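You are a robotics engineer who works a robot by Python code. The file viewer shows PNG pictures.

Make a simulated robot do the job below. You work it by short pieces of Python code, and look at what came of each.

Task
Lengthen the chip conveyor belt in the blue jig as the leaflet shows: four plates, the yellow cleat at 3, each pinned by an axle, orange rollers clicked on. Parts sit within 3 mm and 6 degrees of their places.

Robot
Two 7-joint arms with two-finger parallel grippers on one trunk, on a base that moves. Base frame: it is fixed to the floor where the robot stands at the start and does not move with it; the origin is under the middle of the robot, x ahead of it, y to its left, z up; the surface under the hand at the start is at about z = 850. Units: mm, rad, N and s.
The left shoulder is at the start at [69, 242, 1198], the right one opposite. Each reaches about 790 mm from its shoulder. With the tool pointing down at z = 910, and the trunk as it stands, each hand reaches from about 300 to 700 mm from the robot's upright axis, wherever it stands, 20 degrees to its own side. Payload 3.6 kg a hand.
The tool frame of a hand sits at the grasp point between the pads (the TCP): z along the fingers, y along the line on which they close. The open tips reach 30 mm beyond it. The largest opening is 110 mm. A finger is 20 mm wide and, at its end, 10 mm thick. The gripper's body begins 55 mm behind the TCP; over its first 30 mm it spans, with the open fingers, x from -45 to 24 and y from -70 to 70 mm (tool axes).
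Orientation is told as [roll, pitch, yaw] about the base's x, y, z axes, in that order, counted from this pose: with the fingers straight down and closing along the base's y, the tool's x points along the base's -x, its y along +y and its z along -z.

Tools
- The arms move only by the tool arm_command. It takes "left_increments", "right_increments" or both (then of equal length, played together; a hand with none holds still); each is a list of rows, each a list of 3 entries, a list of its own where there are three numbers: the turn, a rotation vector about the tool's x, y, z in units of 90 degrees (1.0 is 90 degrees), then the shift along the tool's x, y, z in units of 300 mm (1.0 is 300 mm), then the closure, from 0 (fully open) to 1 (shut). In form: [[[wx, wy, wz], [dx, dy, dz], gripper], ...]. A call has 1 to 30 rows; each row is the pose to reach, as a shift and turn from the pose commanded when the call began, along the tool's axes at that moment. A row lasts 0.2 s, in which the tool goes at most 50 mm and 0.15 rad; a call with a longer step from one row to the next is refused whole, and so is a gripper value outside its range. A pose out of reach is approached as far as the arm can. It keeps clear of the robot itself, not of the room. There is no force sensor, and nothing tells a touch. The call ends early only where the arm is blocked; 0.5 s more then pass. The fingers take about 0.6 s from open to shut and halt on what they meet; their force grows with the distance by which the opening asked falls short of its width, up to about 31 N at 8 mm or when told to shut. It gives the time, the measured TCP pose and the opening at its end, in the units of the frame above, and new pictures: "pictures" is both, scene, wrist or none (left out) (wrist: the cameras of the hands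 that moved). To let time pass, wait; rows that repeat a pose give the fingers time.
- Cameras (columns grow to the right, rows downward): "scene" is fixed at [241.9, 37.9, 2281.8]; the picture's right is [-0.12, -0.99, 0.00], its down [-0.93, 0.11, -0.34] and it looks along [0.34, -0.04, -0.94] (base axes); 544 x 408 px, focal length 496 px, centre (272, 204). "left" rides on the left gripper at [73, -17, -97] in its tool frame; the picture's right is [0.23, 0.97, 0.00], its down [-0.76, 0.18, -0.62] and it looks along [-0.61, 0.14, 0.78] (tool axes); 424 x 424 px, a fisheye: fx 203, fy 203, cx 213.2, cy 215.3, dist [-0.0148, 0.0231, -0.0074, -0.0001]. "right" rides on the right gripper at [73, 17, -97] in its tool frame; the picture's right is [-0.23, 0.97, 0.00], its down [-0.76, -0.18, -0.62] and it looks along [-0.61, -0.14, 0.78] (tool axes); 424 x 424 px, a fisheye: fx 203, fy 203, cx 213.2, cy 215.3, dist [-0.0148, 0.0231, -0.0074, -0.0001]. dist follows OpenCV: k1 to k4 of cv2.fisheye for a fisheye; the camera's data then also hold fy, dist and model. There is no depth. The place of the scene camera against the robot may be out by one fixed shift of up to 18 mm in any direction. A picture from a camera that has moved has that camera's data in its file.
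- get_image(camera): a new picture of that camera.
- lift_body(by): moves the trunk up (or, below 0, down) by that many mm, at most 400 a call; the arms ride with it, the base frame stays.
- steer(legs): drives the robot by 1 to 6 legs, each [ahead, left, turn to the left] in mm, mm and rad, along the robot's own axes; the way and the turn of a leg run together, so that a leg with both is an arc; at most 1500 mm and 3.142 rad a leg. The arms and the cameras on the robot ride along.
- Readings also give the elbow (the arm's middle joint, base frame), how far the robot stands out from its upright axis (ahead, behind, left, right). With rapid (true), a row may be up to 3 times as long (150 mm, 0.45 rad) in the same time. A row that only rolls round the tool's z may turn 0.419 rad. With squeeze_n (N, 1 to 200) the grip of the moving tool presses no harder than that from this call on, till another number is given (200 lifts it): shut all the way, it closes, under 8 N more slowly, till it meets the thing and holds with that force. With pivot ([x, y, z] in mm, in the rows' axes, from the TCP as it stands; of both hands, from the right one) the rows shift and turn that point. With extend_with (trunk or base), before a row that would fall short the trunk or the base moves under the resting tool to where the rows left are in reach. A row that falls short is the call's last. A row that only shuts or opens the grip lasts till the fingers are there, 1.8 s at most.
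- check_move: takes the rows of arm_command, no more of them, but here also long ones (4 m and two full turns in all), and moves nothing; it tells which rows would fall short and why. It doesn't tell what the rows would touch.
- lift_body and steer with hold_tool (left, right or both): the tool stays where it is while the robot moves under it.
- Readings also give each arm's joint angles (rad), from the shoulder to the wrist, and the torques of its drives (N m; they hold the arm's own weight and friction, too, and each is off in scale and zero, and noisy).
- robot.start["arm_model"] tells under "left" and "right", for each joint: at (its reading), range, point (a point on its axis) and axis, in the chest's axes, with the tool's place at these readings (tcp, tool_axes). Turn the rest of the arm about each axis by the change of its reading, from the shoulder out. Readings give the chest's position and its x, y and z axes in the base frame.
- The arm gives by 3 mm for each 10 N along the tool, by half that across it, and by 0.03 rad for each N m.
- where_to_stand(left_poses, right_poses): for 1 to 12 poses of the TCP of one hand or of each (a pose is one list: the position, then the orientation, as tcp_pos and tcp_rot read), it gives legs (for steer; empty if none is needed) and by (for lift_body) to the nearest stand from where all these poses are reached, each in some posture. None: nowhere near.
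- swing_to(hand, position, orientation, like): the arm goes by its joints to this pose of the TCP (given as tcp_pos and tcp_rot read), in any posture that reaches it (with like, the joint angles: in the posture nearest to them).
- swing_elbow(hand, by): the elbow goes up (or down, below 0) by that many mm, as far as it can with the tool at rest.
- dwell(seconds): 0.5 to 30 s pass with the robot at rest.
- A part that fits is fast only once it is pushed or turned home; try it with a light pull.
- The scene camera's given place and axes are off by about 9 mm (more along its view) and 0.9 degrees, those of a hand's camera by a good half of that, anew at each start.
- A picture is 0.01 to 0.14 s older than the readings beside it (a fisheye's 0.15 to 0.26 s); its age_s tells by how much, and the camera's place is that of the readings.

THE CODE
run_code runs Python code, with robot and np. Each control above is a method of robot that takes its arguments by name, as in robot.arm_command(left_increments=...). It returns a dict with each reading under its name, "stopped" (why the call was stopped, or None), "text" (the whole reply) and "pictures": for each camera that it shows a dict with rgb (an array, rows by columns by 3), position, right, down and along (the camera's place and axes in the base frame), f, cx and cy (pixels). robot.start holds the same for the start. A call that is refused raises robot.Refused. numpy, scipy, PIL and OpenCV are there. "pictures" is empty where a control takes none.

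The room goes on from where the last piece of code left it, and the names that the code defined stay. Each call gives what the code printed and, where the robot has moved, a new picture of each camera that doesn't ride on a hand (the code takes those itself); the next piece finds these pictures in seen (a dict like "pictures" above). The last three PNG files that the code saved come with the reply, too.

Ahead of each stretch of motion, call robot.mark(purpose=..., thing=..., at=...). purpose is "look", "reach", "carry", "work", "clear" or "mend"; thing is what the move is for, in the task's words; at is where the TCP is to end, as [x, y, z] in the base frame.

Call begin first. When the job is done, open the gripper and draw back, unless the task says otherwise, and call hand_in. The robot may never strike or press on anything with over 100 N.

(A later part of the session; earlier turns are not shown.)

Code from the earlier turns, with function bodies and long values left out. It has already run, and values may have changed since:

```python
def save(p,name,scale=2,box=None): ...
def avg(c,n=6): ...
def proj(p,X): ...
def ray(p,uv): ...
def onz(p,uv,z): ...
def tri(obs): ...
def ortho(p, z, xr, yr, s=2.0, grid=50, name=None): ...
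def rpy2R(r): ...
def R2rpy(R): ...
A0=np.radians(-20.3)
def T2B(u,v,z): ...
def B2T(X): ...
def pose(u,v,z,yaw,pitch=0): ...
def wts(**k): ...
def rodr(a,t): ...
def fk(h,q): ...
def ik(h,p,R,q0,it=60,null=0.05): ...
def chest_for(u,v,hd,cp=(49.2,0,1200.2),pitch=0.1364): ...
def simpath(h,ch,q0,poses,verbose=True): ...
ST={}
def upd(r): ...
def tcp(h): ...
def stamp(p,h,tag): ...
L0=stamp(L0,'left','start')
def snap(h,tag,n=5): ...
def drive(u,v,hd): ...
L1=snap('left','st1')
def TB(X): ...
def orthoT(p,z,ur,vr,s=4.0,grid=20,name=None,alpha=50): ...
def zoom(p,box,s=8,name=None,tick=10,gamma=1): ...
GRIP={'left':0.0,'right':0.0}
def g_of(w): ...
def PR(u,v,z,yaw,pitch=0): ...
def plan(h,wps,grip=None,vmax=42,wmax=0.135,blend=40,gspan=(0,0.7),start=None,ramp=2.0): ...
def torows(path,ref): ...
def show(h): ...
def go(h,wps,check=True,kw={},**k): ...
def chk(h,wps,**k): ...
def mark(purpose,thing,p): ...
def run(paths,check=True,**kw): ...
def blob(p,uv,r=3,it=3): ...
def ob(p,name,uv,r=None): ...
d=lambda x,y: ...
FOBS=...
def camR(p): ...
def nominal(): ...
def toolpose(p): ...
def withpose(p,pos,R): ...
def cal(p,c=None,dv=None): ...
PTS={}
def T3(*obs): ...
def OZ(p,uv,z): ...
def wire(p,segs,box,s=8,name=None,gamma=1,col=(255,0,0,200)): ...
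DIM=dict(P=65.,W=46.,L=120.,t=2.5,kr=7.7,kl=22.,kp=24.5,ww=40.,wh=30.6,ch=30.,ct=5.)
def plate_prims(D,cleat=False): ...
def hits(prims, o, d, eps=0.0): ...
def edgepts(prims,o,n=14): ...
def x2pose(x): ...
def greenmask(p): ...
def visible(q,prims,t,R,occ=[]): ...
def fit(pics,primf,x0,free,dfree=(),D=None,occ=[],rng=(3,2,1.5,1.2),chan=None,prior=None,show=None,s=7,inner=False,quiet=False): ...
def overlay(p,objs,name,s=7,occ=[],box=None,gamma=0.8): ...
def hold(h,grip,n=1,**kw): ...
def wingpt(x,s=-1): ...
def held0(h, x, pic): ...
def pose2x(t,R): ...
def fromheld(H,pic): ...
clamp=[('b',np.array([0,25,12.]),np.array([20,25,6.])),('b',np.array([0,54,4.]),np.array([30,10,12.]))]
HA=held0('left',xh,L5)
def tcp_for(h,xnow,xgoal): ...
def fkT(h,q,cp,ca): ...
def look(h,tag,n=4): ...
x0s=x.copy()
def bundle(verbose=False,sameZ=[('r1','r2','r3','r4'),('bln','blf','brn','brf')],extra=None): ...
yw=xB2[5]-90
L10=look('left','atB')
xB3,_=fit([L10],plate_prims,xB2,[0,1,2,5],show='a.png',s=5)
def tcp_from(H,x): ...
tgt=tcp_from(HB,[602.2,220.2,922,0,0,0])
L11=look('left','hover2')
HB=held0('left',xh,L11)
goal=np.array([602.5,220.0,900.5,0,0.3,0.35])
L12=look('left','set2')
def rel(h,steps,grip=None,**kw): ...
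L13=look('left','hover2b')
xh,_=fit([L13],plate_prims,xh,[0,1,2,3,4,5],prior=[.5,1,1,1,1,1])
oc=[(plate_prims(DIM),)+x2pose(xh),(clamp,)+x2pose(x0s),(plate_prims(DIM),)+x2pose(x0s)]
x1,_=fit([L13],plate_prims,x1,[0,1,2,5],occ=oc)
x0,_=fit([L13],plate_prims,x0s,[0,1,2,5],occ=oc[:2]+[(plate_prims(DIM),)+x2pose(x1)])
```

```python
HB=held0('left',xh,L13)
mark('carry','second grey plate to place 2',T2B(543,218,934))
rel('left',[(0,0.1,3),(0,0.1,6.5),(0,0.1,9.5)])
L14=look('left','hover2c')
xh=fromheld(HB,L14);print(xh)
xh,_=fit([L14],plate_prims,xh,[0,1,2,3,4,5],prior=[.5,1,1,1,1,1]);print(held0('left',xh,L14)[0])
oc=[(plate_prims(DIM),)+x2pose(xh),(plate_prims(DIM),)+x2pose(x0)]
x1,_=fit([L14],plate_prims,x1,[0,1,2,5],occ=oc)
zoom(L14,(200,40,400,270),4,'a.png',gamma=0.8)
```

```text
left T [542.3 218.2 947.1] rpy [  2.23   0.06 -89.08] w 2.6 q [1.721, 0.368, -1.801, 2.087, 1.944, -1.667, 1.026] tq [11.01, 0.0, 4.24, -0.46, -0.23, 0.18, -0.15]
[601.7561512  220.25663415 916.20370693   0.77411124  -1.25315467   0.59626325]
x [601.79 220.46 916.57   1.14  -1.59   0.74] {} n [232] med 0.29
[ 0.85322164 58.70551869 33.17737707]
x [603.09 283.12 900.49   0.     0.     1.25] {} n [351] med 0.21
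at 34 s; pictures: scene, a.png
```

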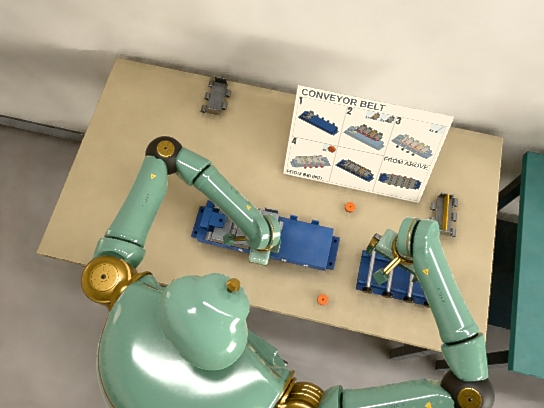

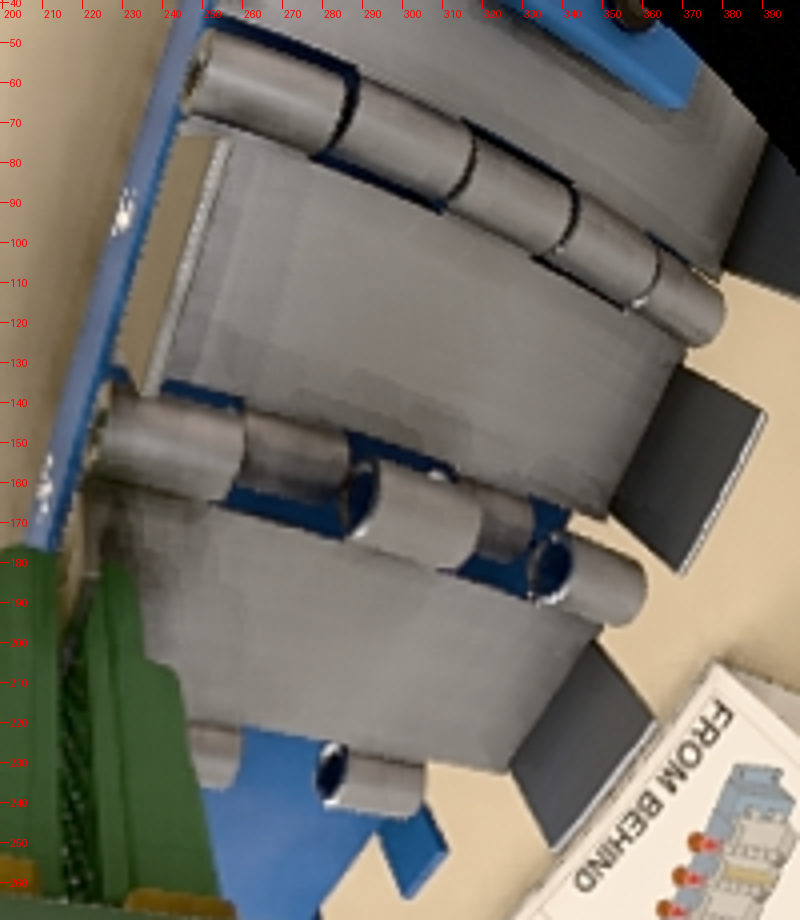

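```python
def onu(p,uv,u):
    q=cal(p);o=B2T(q['position']);d=B2T(ray(q,np.array(uv,float)));return o+d*(u-o[0])/d[0]
def onv(p,uv,v):
    q=cal(p);o=B2T(q['position']);d=B2T(ray(q,np.array(uv,float)));return o+d*(v-o[1])/d[1]
print(onu(L12,(311.3,254.5),662.8),onu(L12,(301.3,265.7),662.8),onu(L0,(152,211.5),668))
mark('mend','second grey plate, resting on a knuckle',T2B(543.5,218,935))
rel('left',[(0,0,-8),(-8,-0.4,-9),(-17,-0.7,-5),(-18,-0.7,2),(-18,0,6),(-17,1.5,7.5)])
L15=look('left','side2')
xh=fromheld(HB,L15);print(xh)
xh,_=fit([L15],plate_prims,xh,[0,1,2,3,4,5],prior=[.5,1,1,1,1,1]);print(held0('left',xh,L15)[0])
oc=[(plate_prims(DIM),)+x2pose(xh),(plate_prims(DIM),)+x2pose(x0)]
x1,_=fit([L15],plate_prims,x1,[0,1,2,5],occ=oc)
zoom(L15,(200,20,400,270),4,'a.png',gamma=0.8)
```

```text
[662.8        170.11619804 916.94102408] [662.8        149.87540092 916.13524939] [668.         289.57945519 909.88209807]
left T [544.7 200.9 936.5] rpy [  1.2   -0.4  -89.25] w 2.6 q [1.684, 0.328, -1.798, 2.018, 1.92, -1.642, 0.988] tq [14.09, 1.58, 7.22, -0.38, -0.37, -0.53, 0.0]
[603.39199383 202.15352952 904.26329985   0.05747649  -0.22907384   0.34743056]
x [603.57 202.19 904.18   0.33  -0.34   0.45] {} n [232] med 0.32
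[ 0.68430214 58.82972888 33.623185  ]
x [603.24 283.03 901.97   0.     0.     1.4 ] {} n [378] med 0.19
at 36 s; pictures: scene, a.png
```

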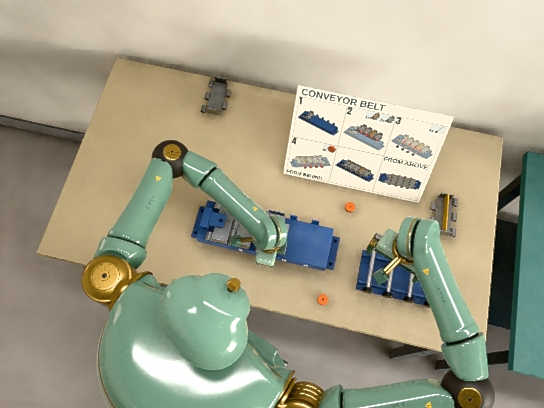

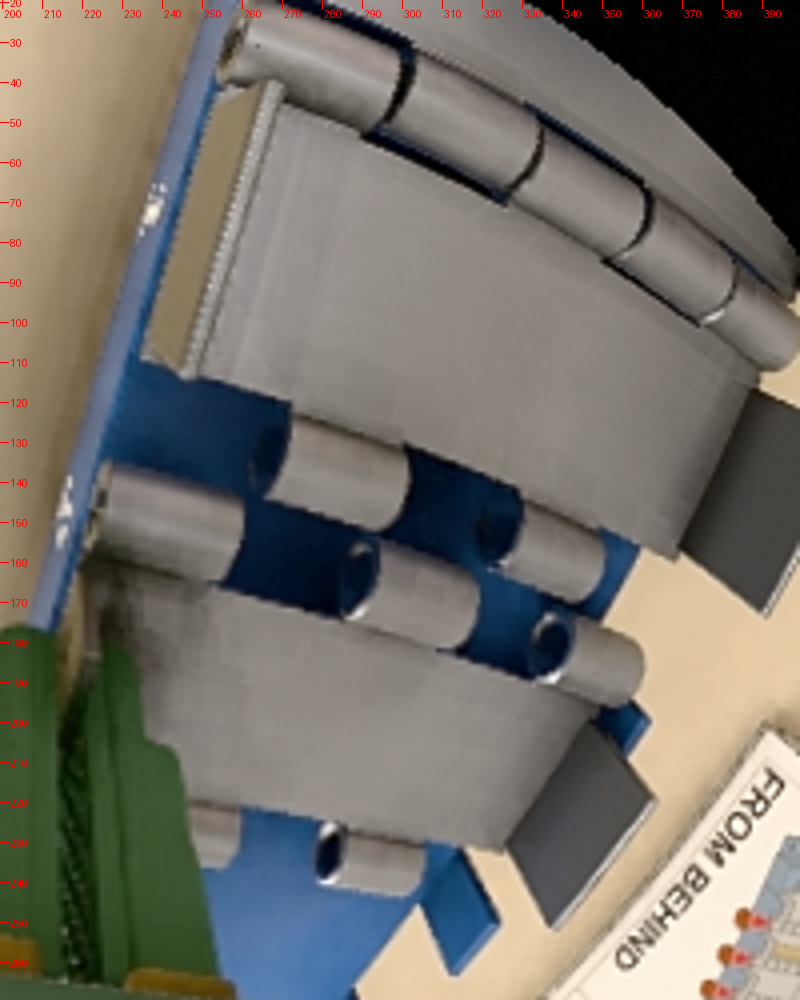

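```python
mark('carry','second grey plate to place 2',T2B(544.5,218,934))
rel('left',[(3,-0.2,0),(9,-0.2,0.3),(15,-0.1,1),(17.3,0,2.3)])
L16=look('left','set2')
xh=fromheld(HB,L16);print(xh)
x1,_=fit([L16],plate_prims,x1,[0,1,2,5],occ=[(plate_prims(DIM),)+x2pose(xh),(plate_prims(DIM),)+x2pose(x0)])
xh,_=fit([L16],plate_prims,xh,[0,1,2,3,4,5],prior=[.3,.3,.3,.3,.3,.3],occ=[(plate_prims(DIM),)+x2pose(x1)]);print(held0('left',xh,L16)[0])
zoom(L16,(200,20,400,270),4,'a.png',gamma=0.8)
```

```text
left T [545.1 217.4 933.6] rpy [  1.09  -0.4  -89.36] w 2.6 q [1.686, 0.38, -1.808, 2.073, 1.906, -1.639, 0.99] tq [13.61, 1.71, 5.9, -0.37, -0.31, -0.61, 0.08]
[603.04661608 219.15680847 902.1385154    0.09492799  -0.22809488   0.25576317]
x [602.99 282.72 900.88   0.     0.     1.42] {} n [367] med 0.28
x [603.04 219.51 902.11   0.04  -0.24   0.03] {} n [197] med 0.42
[ 1.00387515 58.65466518 33.56343565]
at 38 s; pictures: scene, a.png
```

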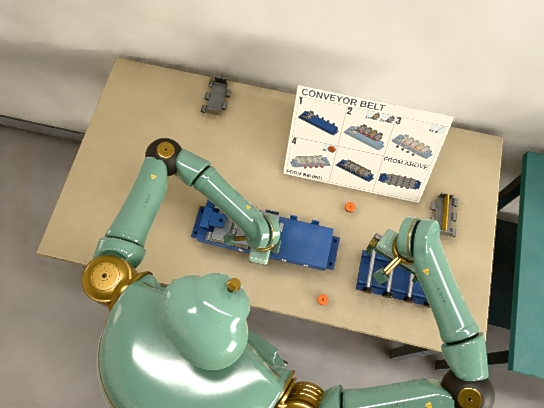

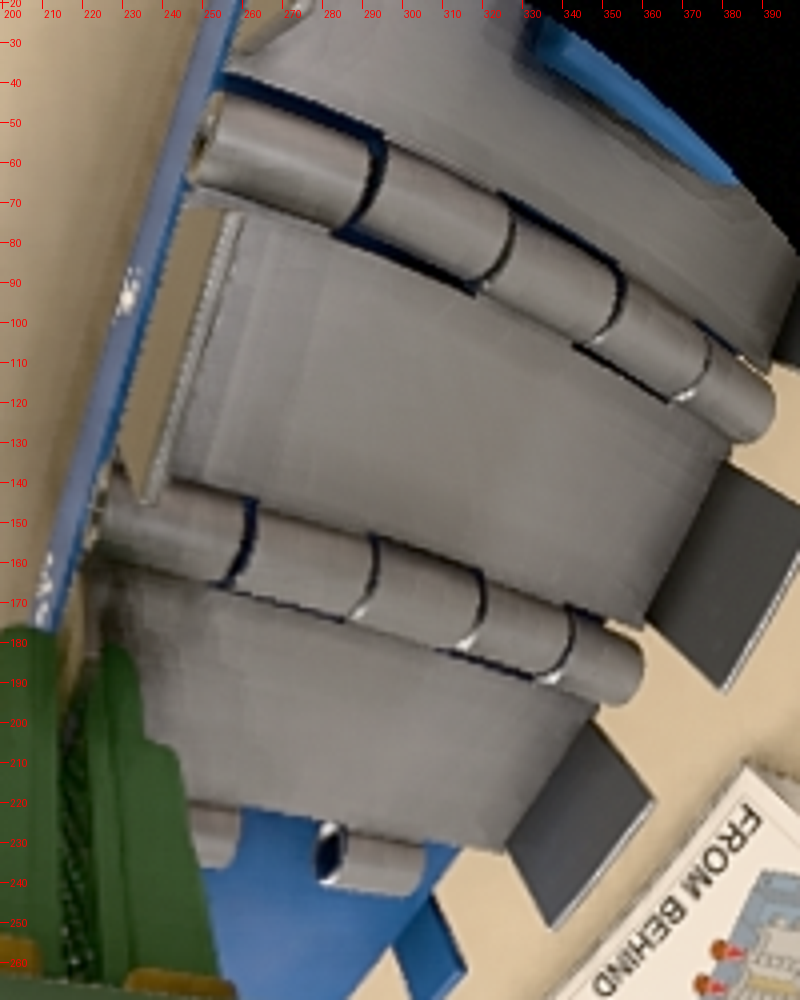

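```python
rel('left',[(0.8,0,1.0)])
mark('clear','plate 2',T2B(545,218,1000))
hold('left',22)
S4=snap('scene','s4',8)
xC,_=fit([S4],plate_prims,[1025,505,855,0,0,5],[0,1,5],rng=(4,3,2,1.5,1),show='a.png',s=14)
xY,_=fit([S4],lambda D:plate_prims(D,True),[793,-272,855,0,0,183],[0,1,5],rng=(4,3,2,1.5,1),show='b.png',s=14)
print(wingpt(xC))
for st in [(200,300,-45),(200,330,-50),(190,330,-55)]:
    print(st)
    simpath('left',chest_for(*st),ST['left_joint angles'],[pose(700,420,1020,-90),pose(wingpt(xC)[0],wingpt(xC)[1]-25,955,xC[5]-90),pose(*wingpt(xC)[:2],890,xC[5]-90)])
```

```text
left T [545.1 217.7 933.6] rpy [  1.09  -0.4  -89.36] w 2.6 q [1.684, 0.38, -1.808, 2.073, 1.904, -1.637, 0.988] tq [11.92, 2.25, 4.45, -0.69, -0.39, -0.74, 0.07]
left T [544.4 218.3 932.9] rpy [  1.15  -0.29 -89.31] w 21.5 q [1.684, 0.384, -1.808, 2.073, 1.906, -1.639, 0.984] tq [12.65, 1.41, 4.28, -0.23, -0.36, -0.44, -0.02]
x [1020.25  492.66  855.      0.      0.      1.59] {} n [345] med 0.22
x [ 790.73 -272.44  855.      0.      0.    183.09] {} n [276] med 0.21
[961.52446321 491.02889138 855.        ]
(200, 300, -45)
[ 700.  420. 1020.] [  0.   0. -90.] q [ 1.45  1.89 -1.32  2.37  2.21 -1.84  0.28] err 0.0/6.1 marg 0.01 elbow [ 587.  686. 1223.]
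[962. 466. 955.] [  0.   0. -88.] q [ 1.27  1.36 -1.18  1.07  2.08 -1.8  -0.5 ] err 0.0/0.0 marg 0.31 elbow [ 693.  572. 1169.]
[962. 491. 890.] [  0.   0. -88.] q [ 1.07  1.33 -1.14  0.96  2.03 -1.59 -0.68] err 0.0/0.0 marg 0.81 elbow [ 691.  570. 1148.]
(200, 330, -50)
[ 700.  420. 1020.] [  0.   0. -90.] q [ 1.43  1.96 -1.32  2.4   2.21 -1.81  0.32] err 0.0/20.6 marg 0.01 elbow [ 603.  692. 1230.]
[962. 466. 955.] [  0.   0. -88.] q [ 1.24  1.47 -1.22  1.15  2.11 -1.74 -0.47] err 0.0/0.0 marg 0.27 elbow [ 701.  588. 1180.]
[962. 491. 890.] [  0.   0. -88.] q [ 1.04  1.45 -1.22  1.05  2.09 -1.5  -0.65] err 0.0/0.0 marg 0.76 elbow [ 701.  585. 1165.]
(190, 330, -55)
[ 700.  420. 1020.] [  0.   0. -90.] q [ 1.37  2.13 -1.32  2.4   2.18 -1.7   0.19] err 0.0/42.4 marg 0.01 elbow [ 581.  680. 1252.]
[962. 466. 955.] [  0.   0. -88.] q [ 1.23  1.59 -1.3   1.12  2.17 -1.66 -0.56] err 0.0/0.0 marg 0.28 elbow [ 697.  572. 1194.]
[962. 491. 890.] [  0.   0. -88.] q [ 1.05  1.55 -1.36  1.02  2.21 -1.41 -0.76] err 0.0/0.0 marg 0.66 elbow [ 700.  565. 1181.]
at 39 s; pictures: scene, a.png, b.png
```

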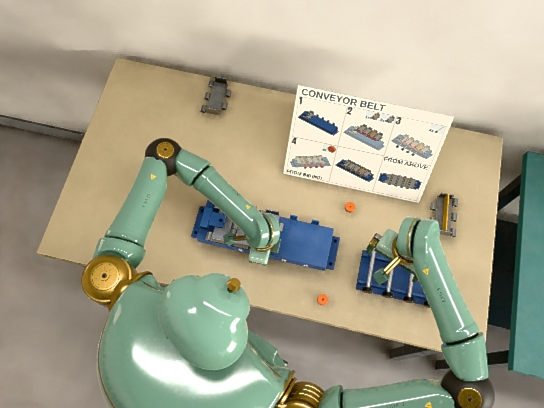

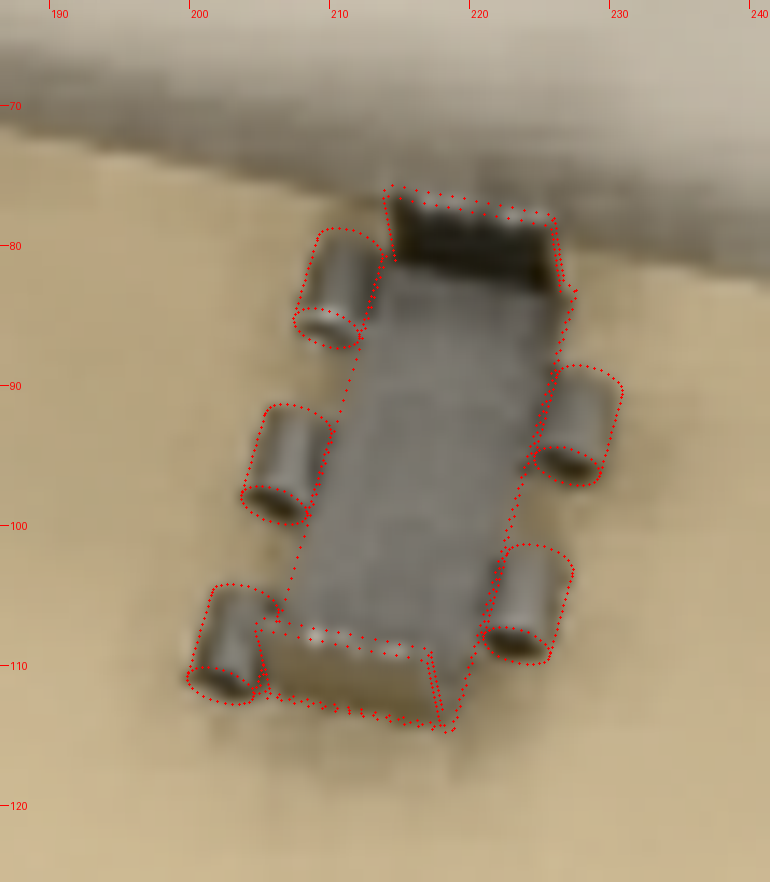

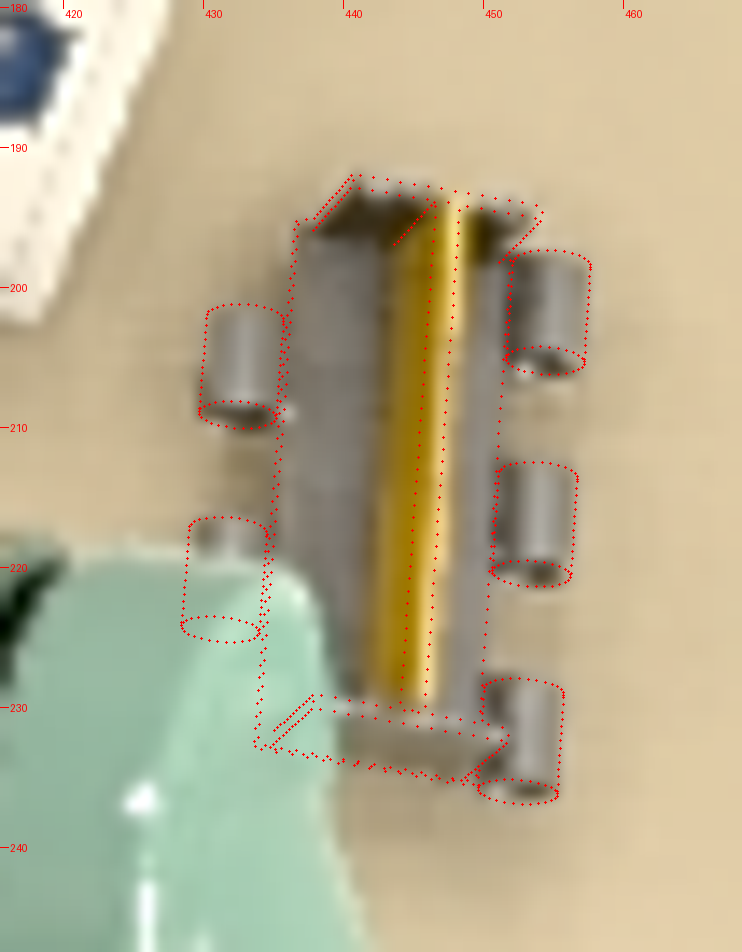

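```python
wC=wingpt(xC)
mark('reach','last grey plate',T2B(wC[0],wC[1],890))
p,R=tcp('left')
go('left',[(p+[0,0,62],R),PR(850,420,985,-88.5)],blend=22,grip=26)
def drive(u,v,hd,**kw):
    x,y,th=ST['robot x, y, heading'];g=T2B(u,v,0)[:2]-[x,y];dth=A0+np.radians(hd)-th
    a=-(th+dth/2);g=np.array([[np.cos(a),-np.sin(a)],[np.sin(a),np.cos(a)]])@g/np.sinc(dth/2/np.pi)
    r=upd(robot.steer(legs=[[float(g[0]),float(g[1]),float(dth)]],**kw))
    b=ST['robot x, y, heading'];print('t',ST['time_s'],'stopped',r['stopped'],'base',np.round(B2T([b[0],b[1],0])[:2]),round(np.degrees(b[2]-A0),1));show('left');show('right');return r
r=drive(195,300,-43,hold_tool='left')
go('left',[PR(wC[0],wC[1]-22,955,xC[5]-90)])
L17=look('left','overC')
xC2,_=fit([L17],plate_prims,xC,[0,1,2,5],rng=(6,5,4,3,2,1.5,1.2),show='a.png',s=5)
```

```text
t 41.7 rows 12 chest [316.1, 178.5, 1201.1]
left T [851.4 421.4 983.9] rpy [  0.    -0.29 -88.62] w 25.5 q [1.669, 0.789, -1.58, 1.239, 2.143, -1.847, -0.169] tq [16.34, 1.17, 5.8, 0.14, 0.05, 0.06, 0.0]
t 45.5 stopped None base [198. 303.] -43.0
left T [851.  420.4 984.9] rpy [  0.29  -0.29 -88.45] w 25.5 q [1.62, 1.539, -1.55, 1.705, 2.126, -1.81, -0.059] tq [7.86, 1.45, 6.69, 0.03, 0.23, -0.06, -0.03]
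right T [ 358.  -192.8 1161.4] rpy [  0.     0.06 -43.07] w 110.2 q [2.194, 0.88, -1.712, 1.819, -1.951, 2.14, -2.937] tq [17.63, -2.85, 7.64, -2.97, -0.04, 0.05, -0.02]
t 47.0 rows 5 chest [311.0, 171.8, 1199.9]
left T [959.4 468.3 954.4] rpy [ -0.23   0.11 -88.56] w 25.5 q [1.534, 1.302, -1.518, 1.019, 2.129, -1.747, -0.543] tq [10.48, 2.93, 5.63, -0.2, 0.03, 0.1, -0.04]
x [1021.81  492.13  854.94    0.      0.      1.61] {} n [428] med 0.25
at 47 s; pictures: scene, a.png
```

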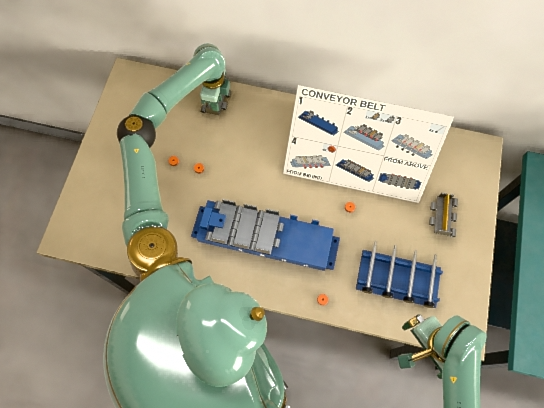

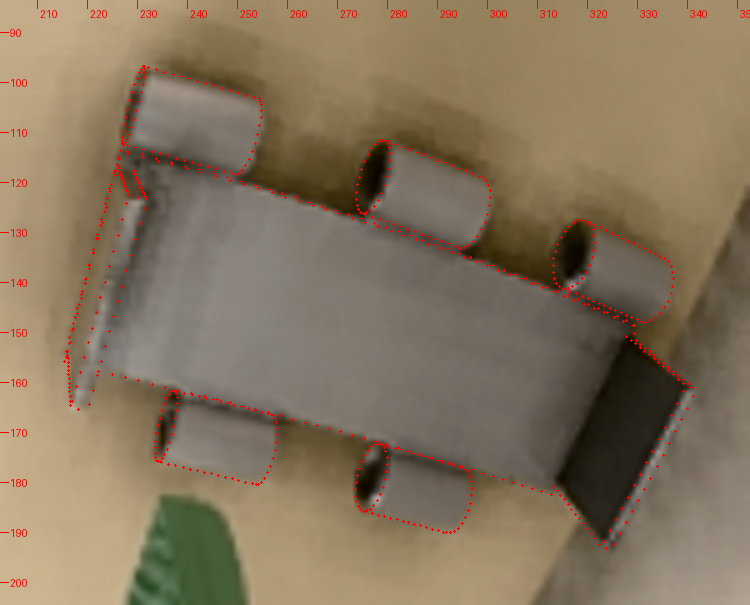

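```python
w=wingpt(xC2);yw=xC2[5]-90
go('left',[PR(w[0],w[1],928,yw),PR(w[0],w[1],890,yw)],vmax=25,blend=10)
L18=look('left','atC')
xC3,_=fit([L18],plate_prims,xC2,[0,1,2,5],show='a.png',s=5)
HC=held0('left',xC3,L18);print(HC[0])
R2=snap('right','st1b')
save(R2,'r.png',2)
```

```text
t 48.9 rows 5 chest [311.0, 171.8, 1200.0]
left T [964.9 491.8 890.7] rpy [ -0.06  -0.4  -88.5 ] w 25.5 q [1.363, 1.253, -1.517, 0.869, 2.124, -1.538, -0.745] tq [9.27, 5.56, 4.95, -1.02, 0.16, 0.04, -0.06]
x [1022.12  492.05  854.28    0.      0.      1.16] {} n [261] med 0.21
[-1.08196765 57.65950301 35.81524003]
at 49 s; pictures: scene, a.png, r.png
```

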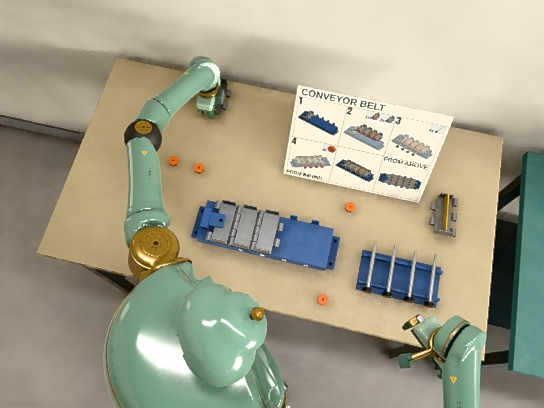

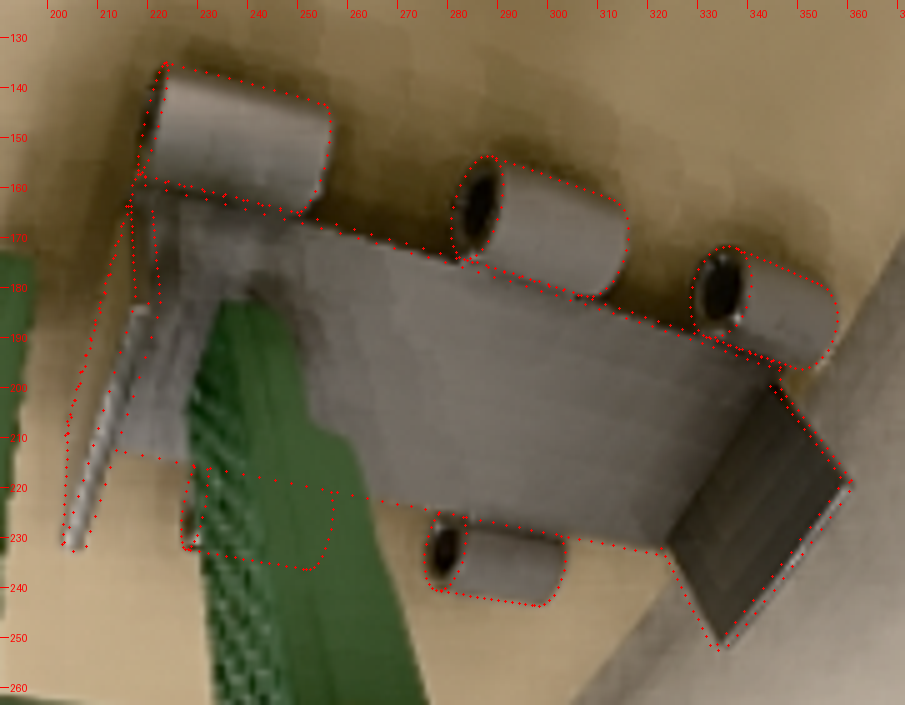

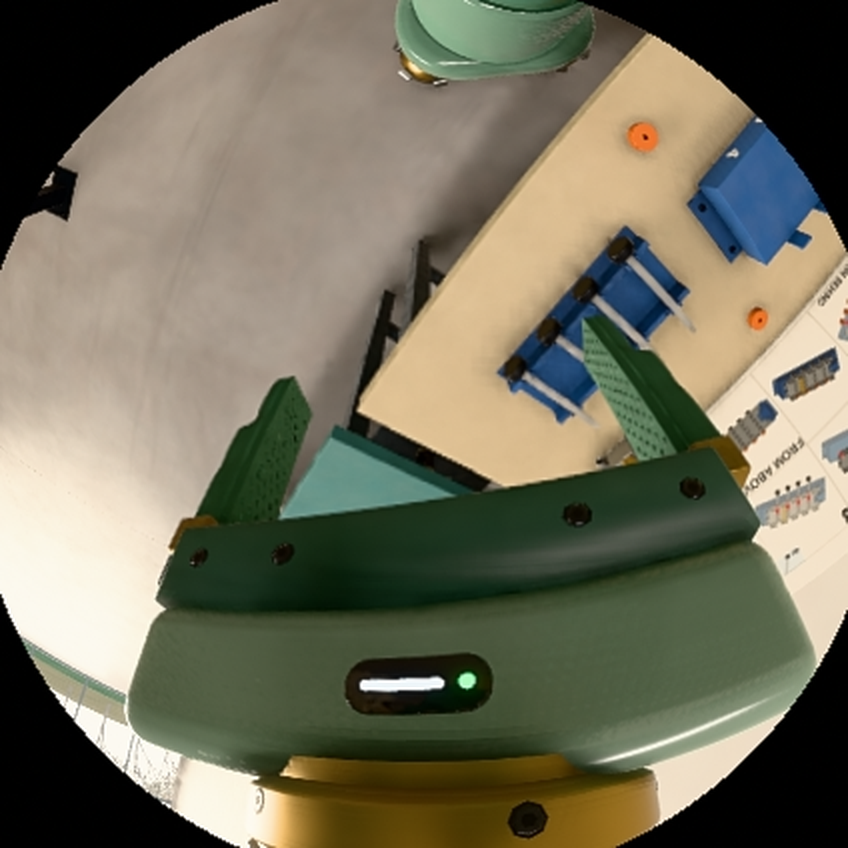

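```python
hold('left',0)
mark('carry','last grey plate, toward place 4',T2B(520,480,1020))
p,R=tcp('left')
go('left',[(p+[0,0,45],R),PR(766,429,1020,-133)],blend=22)
mark('reach','yellow cleat plate',T2B(790.7,-272.4,893))
r=drive(190,0,0)
upd(robot.dwell(seconds=0.5))
R3=snap('right','st2');L19=snap('left','st2')
save(R3,'r.png',2);save(L19,'l.png',2)
ch=(np.array(ST['chest position']),np.array(ST['chest axes']).T)
for y0,y1 in [(3,-180),(-177,-360),(-177,0)]:
    print(y0,y1)
    simpath('right',ch,ST['right_joint angles'],[pose(790,-272,1000,y0/2),pose(790,-272,960,y0),pose(790,-272,893,y0),pose(750,-230,1000,y0),pose(680,-50,1000,(y0+y1)/2),pose(602,140,980,y1),pose(602,156,938,y1)])
```

```text
left T [965.4 491.7 890.9] rpy [ -0.06  -0.4  -88.5 ] w 3.1 q [1.363, 1.251, -1.515, 0.866, 2.122, -1.539, -0.745] tq [10.14, 5.79, 4.95, -1.04, 0.09, 0.0, -0.03]
t 52.2 rows 9 chest [312.6, 169.3, 1198.8]
left T [ 766.5  426.9 1019. ] rpy [  -0.46   -0.06 -132.79] w 3.1 q [1.531, 1.723, -1.367, 2.077, 2.238, -1.936, -0.581] tq [4.93, 3.04, 7.52, -0.32, 0.1, 0.1, -0.08]
t 55.1 stopped None base [184.  -1.] -0.5
left T [ 521.8  478.9 1019.7] rpy [ -0.23   0.23 -90.34] w 3.1 q [1.529, 1.724, -1.367, 2.084, 2.232, -1.932, -0.579] tq [5.45, 2.45, 7.25, -0.73, 0.08, 0.12, -0.08]
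right T [ 638.8 -254.1 1161.5] rpy [ 0.    0.06 -0.5 ] w 110.2 q [2.201, 0.88, -1.71, 1.817, -1.951, 2.145, -2.941] tq [17.56, -2.16, 7.66, -2.9, -0.04, -0.01, -0.01]
3 -180
[ 790. -272. 1000.] [0. 0. 1.] q [ 1.94  0.55 -2.04  1.14 -1.72  1.6  -2.99] err 14.8/14.8 marg 0.01 elbow [ 529. -384. 1246.]
[ 790. -272.  960.] [0. 0. 3.] q [ 1.86  0.54 -2.04  1.13 -1.72  1.52 -2.99] err 13.9/13.9 marg 0.01 elbow [ 533. -382. 1225.]
[ 790. -272.  893.] [0. 0. 3.] q [ 1.72  0.51 -2.03  1.05 -1.73  1.4  -2.99] err 11.3/12.1 marg 0.01 elbow [ 539. -373. 1185.]
[ 750. -230. 1000.] [0. 0. 3.] q [ 1.94  0.6  -1.97  1.41 -1.81  1.61 -2.94] err 0.0/3.8 marg 0.01 elbow [ 521. -398. 1248.]
[ 680.  -50. 1000.] [  0.   0. -88.] q [ 1.86  0.3  -1.79  1.57 -1.93  1.67 -0.87] err 0.0/0.0 marg 0.33 elbow [ 558. -309. 1236.]
[602. 140. 980.] [   0.    0. -180.] q [ 1.81 -0.25 -1.77  1.28 -1.91  1.66  0.99] err 0.0/0.0 marg 0.15 elbow [ 550. -140. 1219.]
[602. 156. 938.] [   0.    0. -180.] q [ 1.71 -0.32 -1.82  1.17 -1.95  1.61  0.99] err 0.0/0.0 marg 0.09 elbow [ 543. -121. 1190.]
-177 -360
[ 790. -272. 1000.] [  0.   0. -88.] q [ 1.83  0.58 -1.82  1.14 -1.93  1.73 -1.6 ] err 0.0/0.0 marg 0.27 elbow [ 528. -392. 1222.]
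[ 790. -272.  960.] [   0.    0. -177.] q [ 1.74  0.58 -1.79  1.13 -1.97  1.67 -0.03] err 0.0/0.0 marg 0.75 elbow [ 530. -391. 1197.]
[ 790. -272.  893.] [   0.    0. -177.] q [ 1.61  0.54 -1.79  1.05 -1.96  1.54  0.  ] err 0.0/0.0 marg 0.77 elbow [ 533. -381. 1161.]
[ 750. -230. 1000.] [   0.    0. -177.] q [ 1.84  0.62 -1.81  1.41 -1.96  1.72  0.17] err 0.0/0.0 marg 0.76 elbow [ 521. -404. 1226.]
[ 680.  -50. 1000.] [   0.    0. -268.] q [ 1.82  0.3  -1.75  1.57 -1.98  1.72  2.25] err 0.0/0.0 marg 0.70 elbow [ 559. -310. 1227.]
[602. 140. 980.] [   0.    0. -360.] q [ 1.22 -0.26 -1.08  1.39 -2.85  2.5   2.99] err 137.2/137.2 marg 0.01 elbow [ 522. -138. 1071.]
[602. 156. 938.] [   0.    0. -360.] q [ 1.13 -0.3  -1.1   1.31 -2.85  2.35  2.99] err 144.5/144.5 marg 0.01 elbow [ 506. -127. 1049.]
-177 0
[ 790. -272. 1000.] [  0.   0. -88.] q [ 1.83  0.58 -1.82  1.14 -1.93  1.73 -1.6 ] err 0.0/0.0 marg 0.27 elbow [ 528. -392. 1222.]
[ 790. -272.  960.] [   0.    0. -177.] q [ 1.74  0.58 -1.79  1.13 -1.97  1.67 -0.03] err 0.0/0.0 marg 0.75 elbow [ 530. -391. 1197.]
[ 790. -272.  893.] [   0.    0. -177.] q [ 1.61  0.54 -1.79  1.05 -1.96  1.54  0.  ] err 0.0/0.0 marg 0.77 elbow [ 533. -381. 1161.]
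[ 750. -230. 1000.] [   0.    0. -177.] q [ 1.84  0.62 -1.81  1.41 -1.96  1.72  0.17] err 0.0/0.0 marg 0.76 elbow [ 521. -404. 1226.]
[ 680.  -50. 1000.] [  0.   0. -88.] q [ 1.89  0.29 -1.83  1.57 -1.88  1.63 -0.86] err 0.0/0.0 marg 0.69 elbow [ 557. -307. 1244.]
[602. 140. 980.] [0. 0. 0.] q [ 1.85 -0.26 -1.82  1.28 -1.83  1.6  -2.14] err 0.0/0.0 marg 0.15 elbow [ 548. -138. 1229.]
[602. 156. 938.] [0. 0. 0.] q [ 1.74 -0.32 -1.85  1.17 -1.89  1.57 -2.14] err 0.0/0.0 marg 0.08 elbow [ 543. -119. 1197.]
at 56 s; pictures: scene, r.png, l.png
```

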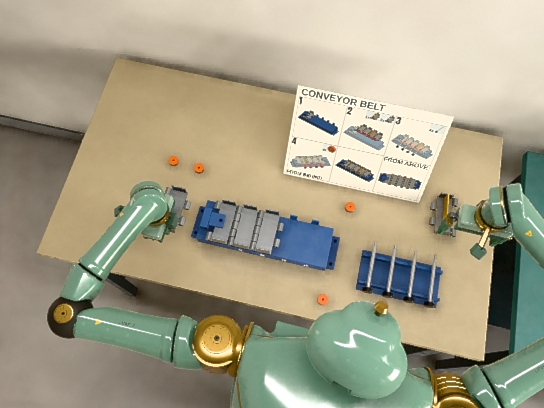

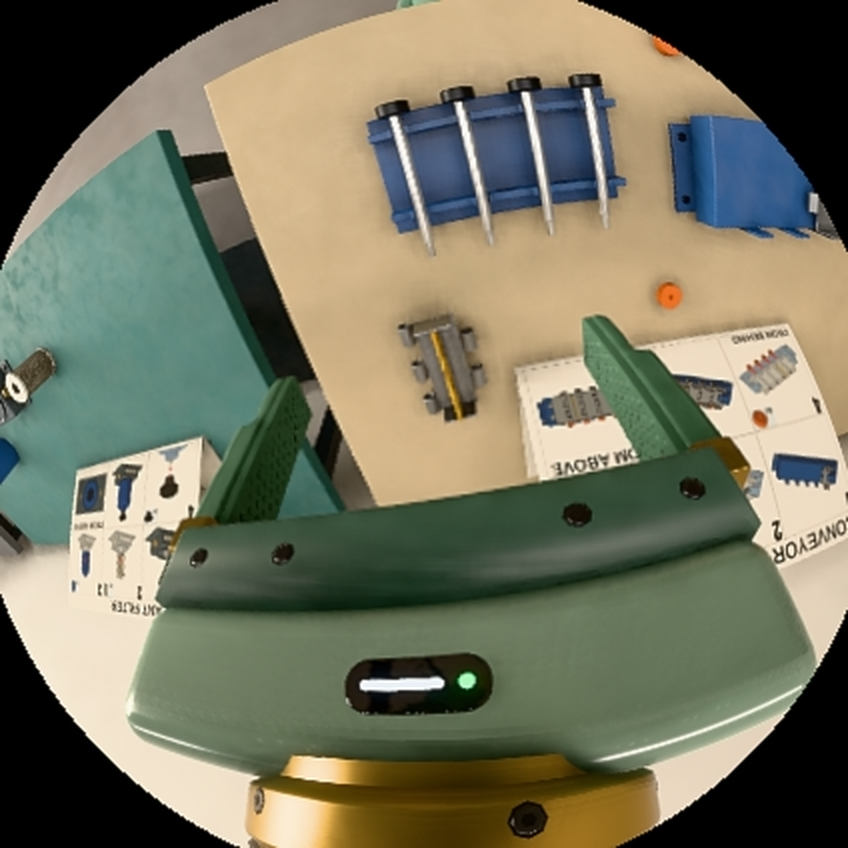

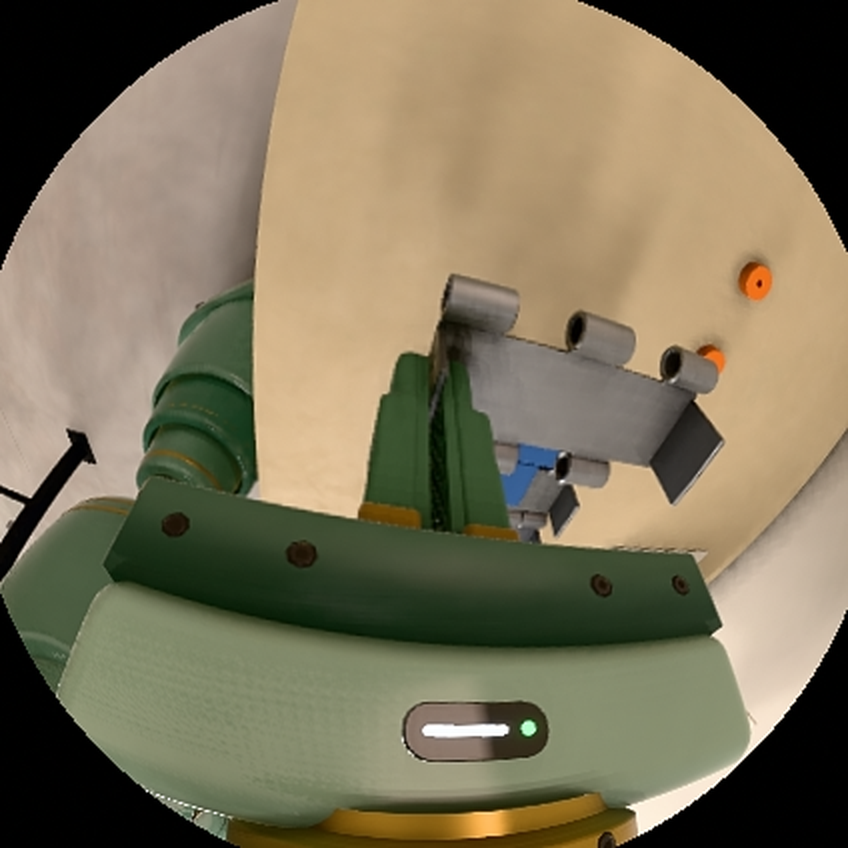

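```python
def auto(p,names,r,tol=3):
    for n in names:
        uv=proj(cal(p),PTS[n])
        if uv.min()<8 or uv.max()>415: continue
        b=blob(p,uv,r);print(p['tag'],n,np.round(b-uv,2))
        if np.linalg.norm(b-uv)<tol: ob(p,n,b)
auto(R2,['r4','r3'],2);auto(R2,['brn','brf'],3);auto(R3,['r3'],2);auto(R3,['brn','brf'],3);auto(L19,['r1'],3)
bundle()
yp=lambda D:plate_prims(D,True)
DIM.update(ch=34.,ct=4.)
xY,DY=fit([R3,S4,L1],yp,xY,[0,1,5],rng=(3,2,1.5,1))
go('right',[PR(735,-270,1040,-100),PR(770,-272.4,965,xY[5]-360)],grip=26,blend=30)
R4=look('right','overY')
xY2,_=fit([R4],yp,xY,[0,1,2,5],rng=(5,4,3,2,1.5,1.2),show='a.png',s=6)
save(R4,'r.png',2)
```

```text
st1b r4 [ 0.95 -0.2 ]
st1b r3 [1.07 0.04]
st1b brn [ 0.77 -0.32]
st1b brf [ 0.88 -0.3 ]
st2 r3 [ 0.46 -0.04]
st2 brn [ 0.98 -0.55]
st2 brf [ 0.91 -0.39]
st2 r1 [0.81 0.03]
left [ 0.29 -2.58  2.78 -5.7   0.67 -4.48] [0.33 0.3  0.35 1.58 1.65 1.66]
right [ 0.27 -6.06 -4.29  2.62 -2.08 -1.12] [0.43 0.41 0.42 1.86 2.37 1.71]
scene [  0.8   -4.35 -24.11  -1.9    2.89   4.77] [7.18 7.15 4.15 4.82 5.31 2.12]
hw 9.64 cost 26.8 221
overA left [-1.9 -0.1 -0.1  0.1  0.3 -0.9]
st1 right [ 1.7  1.4 -0.   0.2 -0.2 -2. ]
atA left [-1.1  0.6  0.2  0.2  0.5 -0. ]
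hover1 left [ 0.5 -0.8  3.7  0.4 -0.4 -0.5]
{'blf': [636.7, 429.7, 855.4], 'bln': [567.1, 429.4, 855.4], 'brf': [638.4, 25.6, 855.4], 'brn': [568.6, 25.3, 855.4], 'cb': [601.8, 356.6, 919.9], 'r1': [772.9, 562.1, 859.3], 'r2': [767.4, 479.1, 859.3], 'r3': [752.2, 2.5, 859.3], 'r4': [462.9, 26.4, 859.3]}
x [ 792.   -272.94  855.      0.      0.    182.88] {} n [332, 272, 255] med 0.24
t 61.7 rows 25 chest [221.5, -83.5, 1199.8]
right T [ 770.3 -273.7  966.9] rpy [   0.06   -0.11 -176.92] w 25.5 q [1.529, 0.651, -1.396, 1.271, -2.356, 1.943, -0.089] tq [23.94, 1.18, 7.9, 1.44, -0.08, 0.03, 0.0]
x [ 791.93 -272.11  854.65    0.      0.    183.42] {} n [348] med 0.3
at 62 s; pictures: scene, a.png, r.png
```

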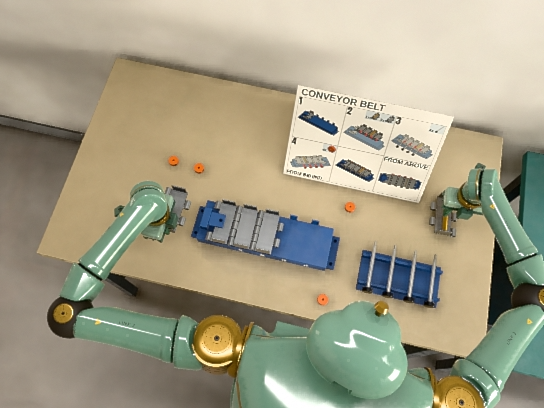

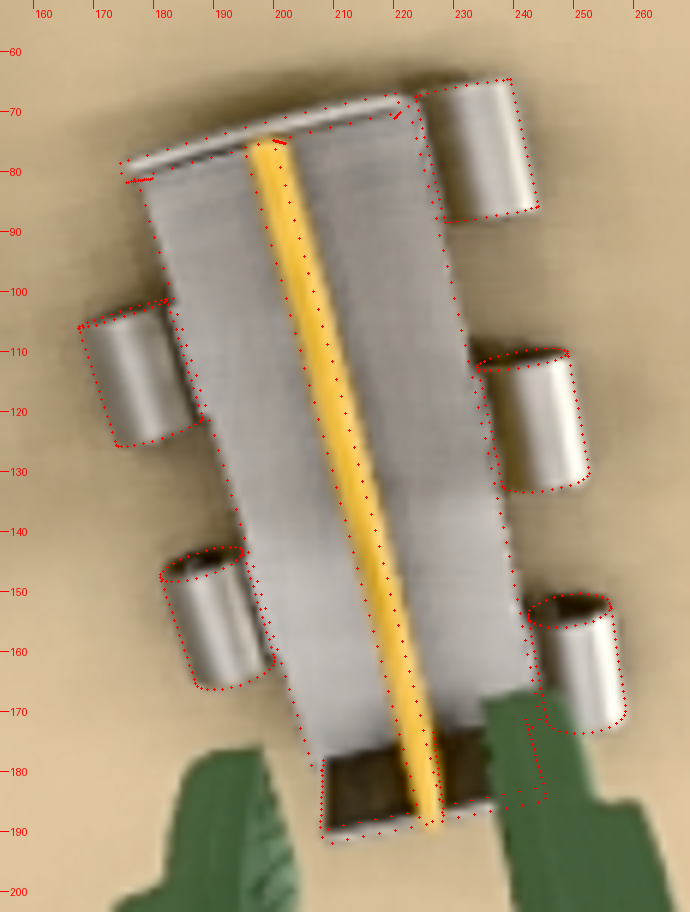

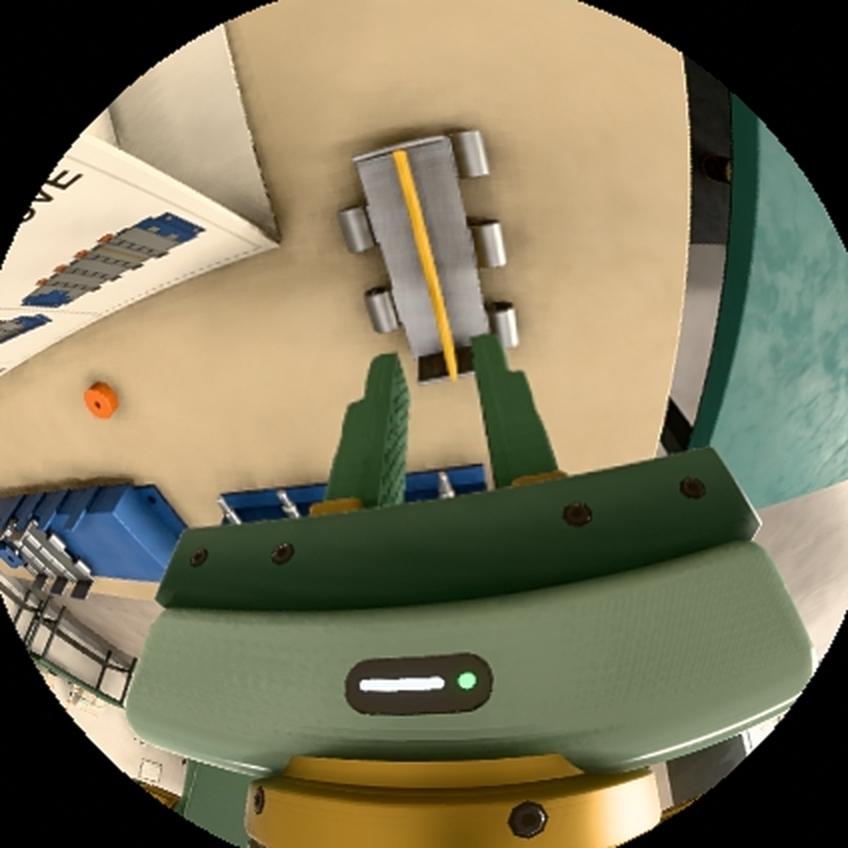

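```python
DIM['ch']=37.
FOBS+=[(R4,(1,-1),(198.3,175.6)),(R4,(1,1),(234.5,168.0))]
auto(R4,['r3'],2);bundle()
xY2,_=fit([R4],yp,xY2,[0,1,2,5]);yw=xY2[5]-360
go('right',[PR(xY2[0],xY2[1],932,yw),PR(xY2[0],xY2[1],895,yw)],vmax=25,blend=10)
R5=look('right','atY')
xY3,_=fit([R5],yp,xY2,[0,1,2,5],show='a.png',s=5)
HY=held0('right',xY3,R5);print(HY[0])
```

```text
overY r3 [-0.69  0.15]
left [ 0.31 -2.61  2.76 -5.72  0.52 -4.72] [0.33 0.3  0.35 1.54 1.63 1.59]
right [ 0.2  -6.3  -4.02  1.49 -2.5  -1.8 ] [0.39 0.31 0.39 1.33 1.88 1.44]
scene [  0.51  -4.36 -24.74  -1.93   2.51   5.09] [7.15 7.12 4.07 4.77 5.28 1.94]
hw 9.63 cost 30.4 233
overA left [-1.9 -0.1 -0.   0.1  0.3 -0.9]
st1 right [ 1.6  1.5 -0.   0.2 -0.2 -2. ]
atA left [-1.2  0.6  0.3  0.2  0.5 -0. ]
hover1 left [ 0.5 -0.7  3.7  0.5 -0.5 -0.6]
{'blf': [636.6, 429.7, 855.6], 'bln': [567.0, 429.4, 855.6], 'brf': [638.4, 25.8, 855.6], 'brn': [568.6, 25.5, 855.6], 'cb': [601.7, 356.6, 920.1], 'r1': [772.8, 562.1, 859.5], 'r2': [767.4, 479.1, 859.5], 'r3': [752.3, 2.8, 859.5], 'r4': [463.0, 26.5, 859.5]}
('overY', 'right', (1, 1), array([-0.72916245,  0.22815659]))
x [ 791.74 -272.26  854.3     0.      0.    183.44] {} n [348] med 0.3
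t 63.7 rows 6 chest [221.5, -83.5, 1199.8]
right T [ 791.  -271.7  894.5] rpy [   0.     -0.17 -177.04] w 25.5 q [1.415, 0.536, -1.389, 1.04, -2.353, 1.775, -0.119] tq [24.21, 1.58, 7.22, 1.91, -0.11, -0.1, 0.03]
x [ 791.57 -272.51  854.89    0.      0.    183.31] {} n [244] med 0.36
[ 0.02432861  2.08175305 39.17842212]
at 64 s; pictures: scene, a.png
```

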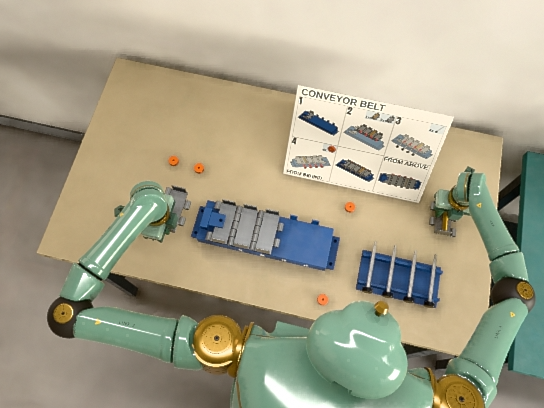

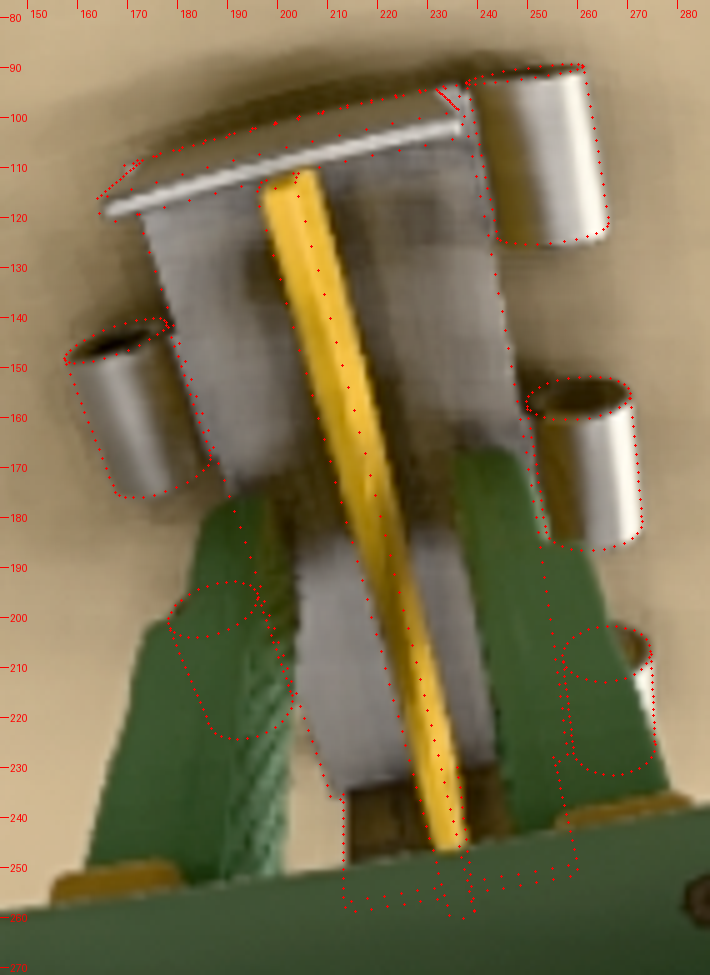

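```python
hold('right',0)
zoom(R3,(175,28,325,138),9,'a.png')
zoom(L0,(0,75,80,155),11,'b.png',5)
```

```text
right T [ 791.7 -271.9  894. ] rpy [   0.     -0.06 -176.46] w 3.6 q [1.414, 0.538, -1.389, 1.044, -2.351, 1.773, -0.126] tq [24.37, 0.54, 6.57, 1.49, 0.05, 0.15, -0.01]
at 65 s; pictures: scene, a.png, b.png
```

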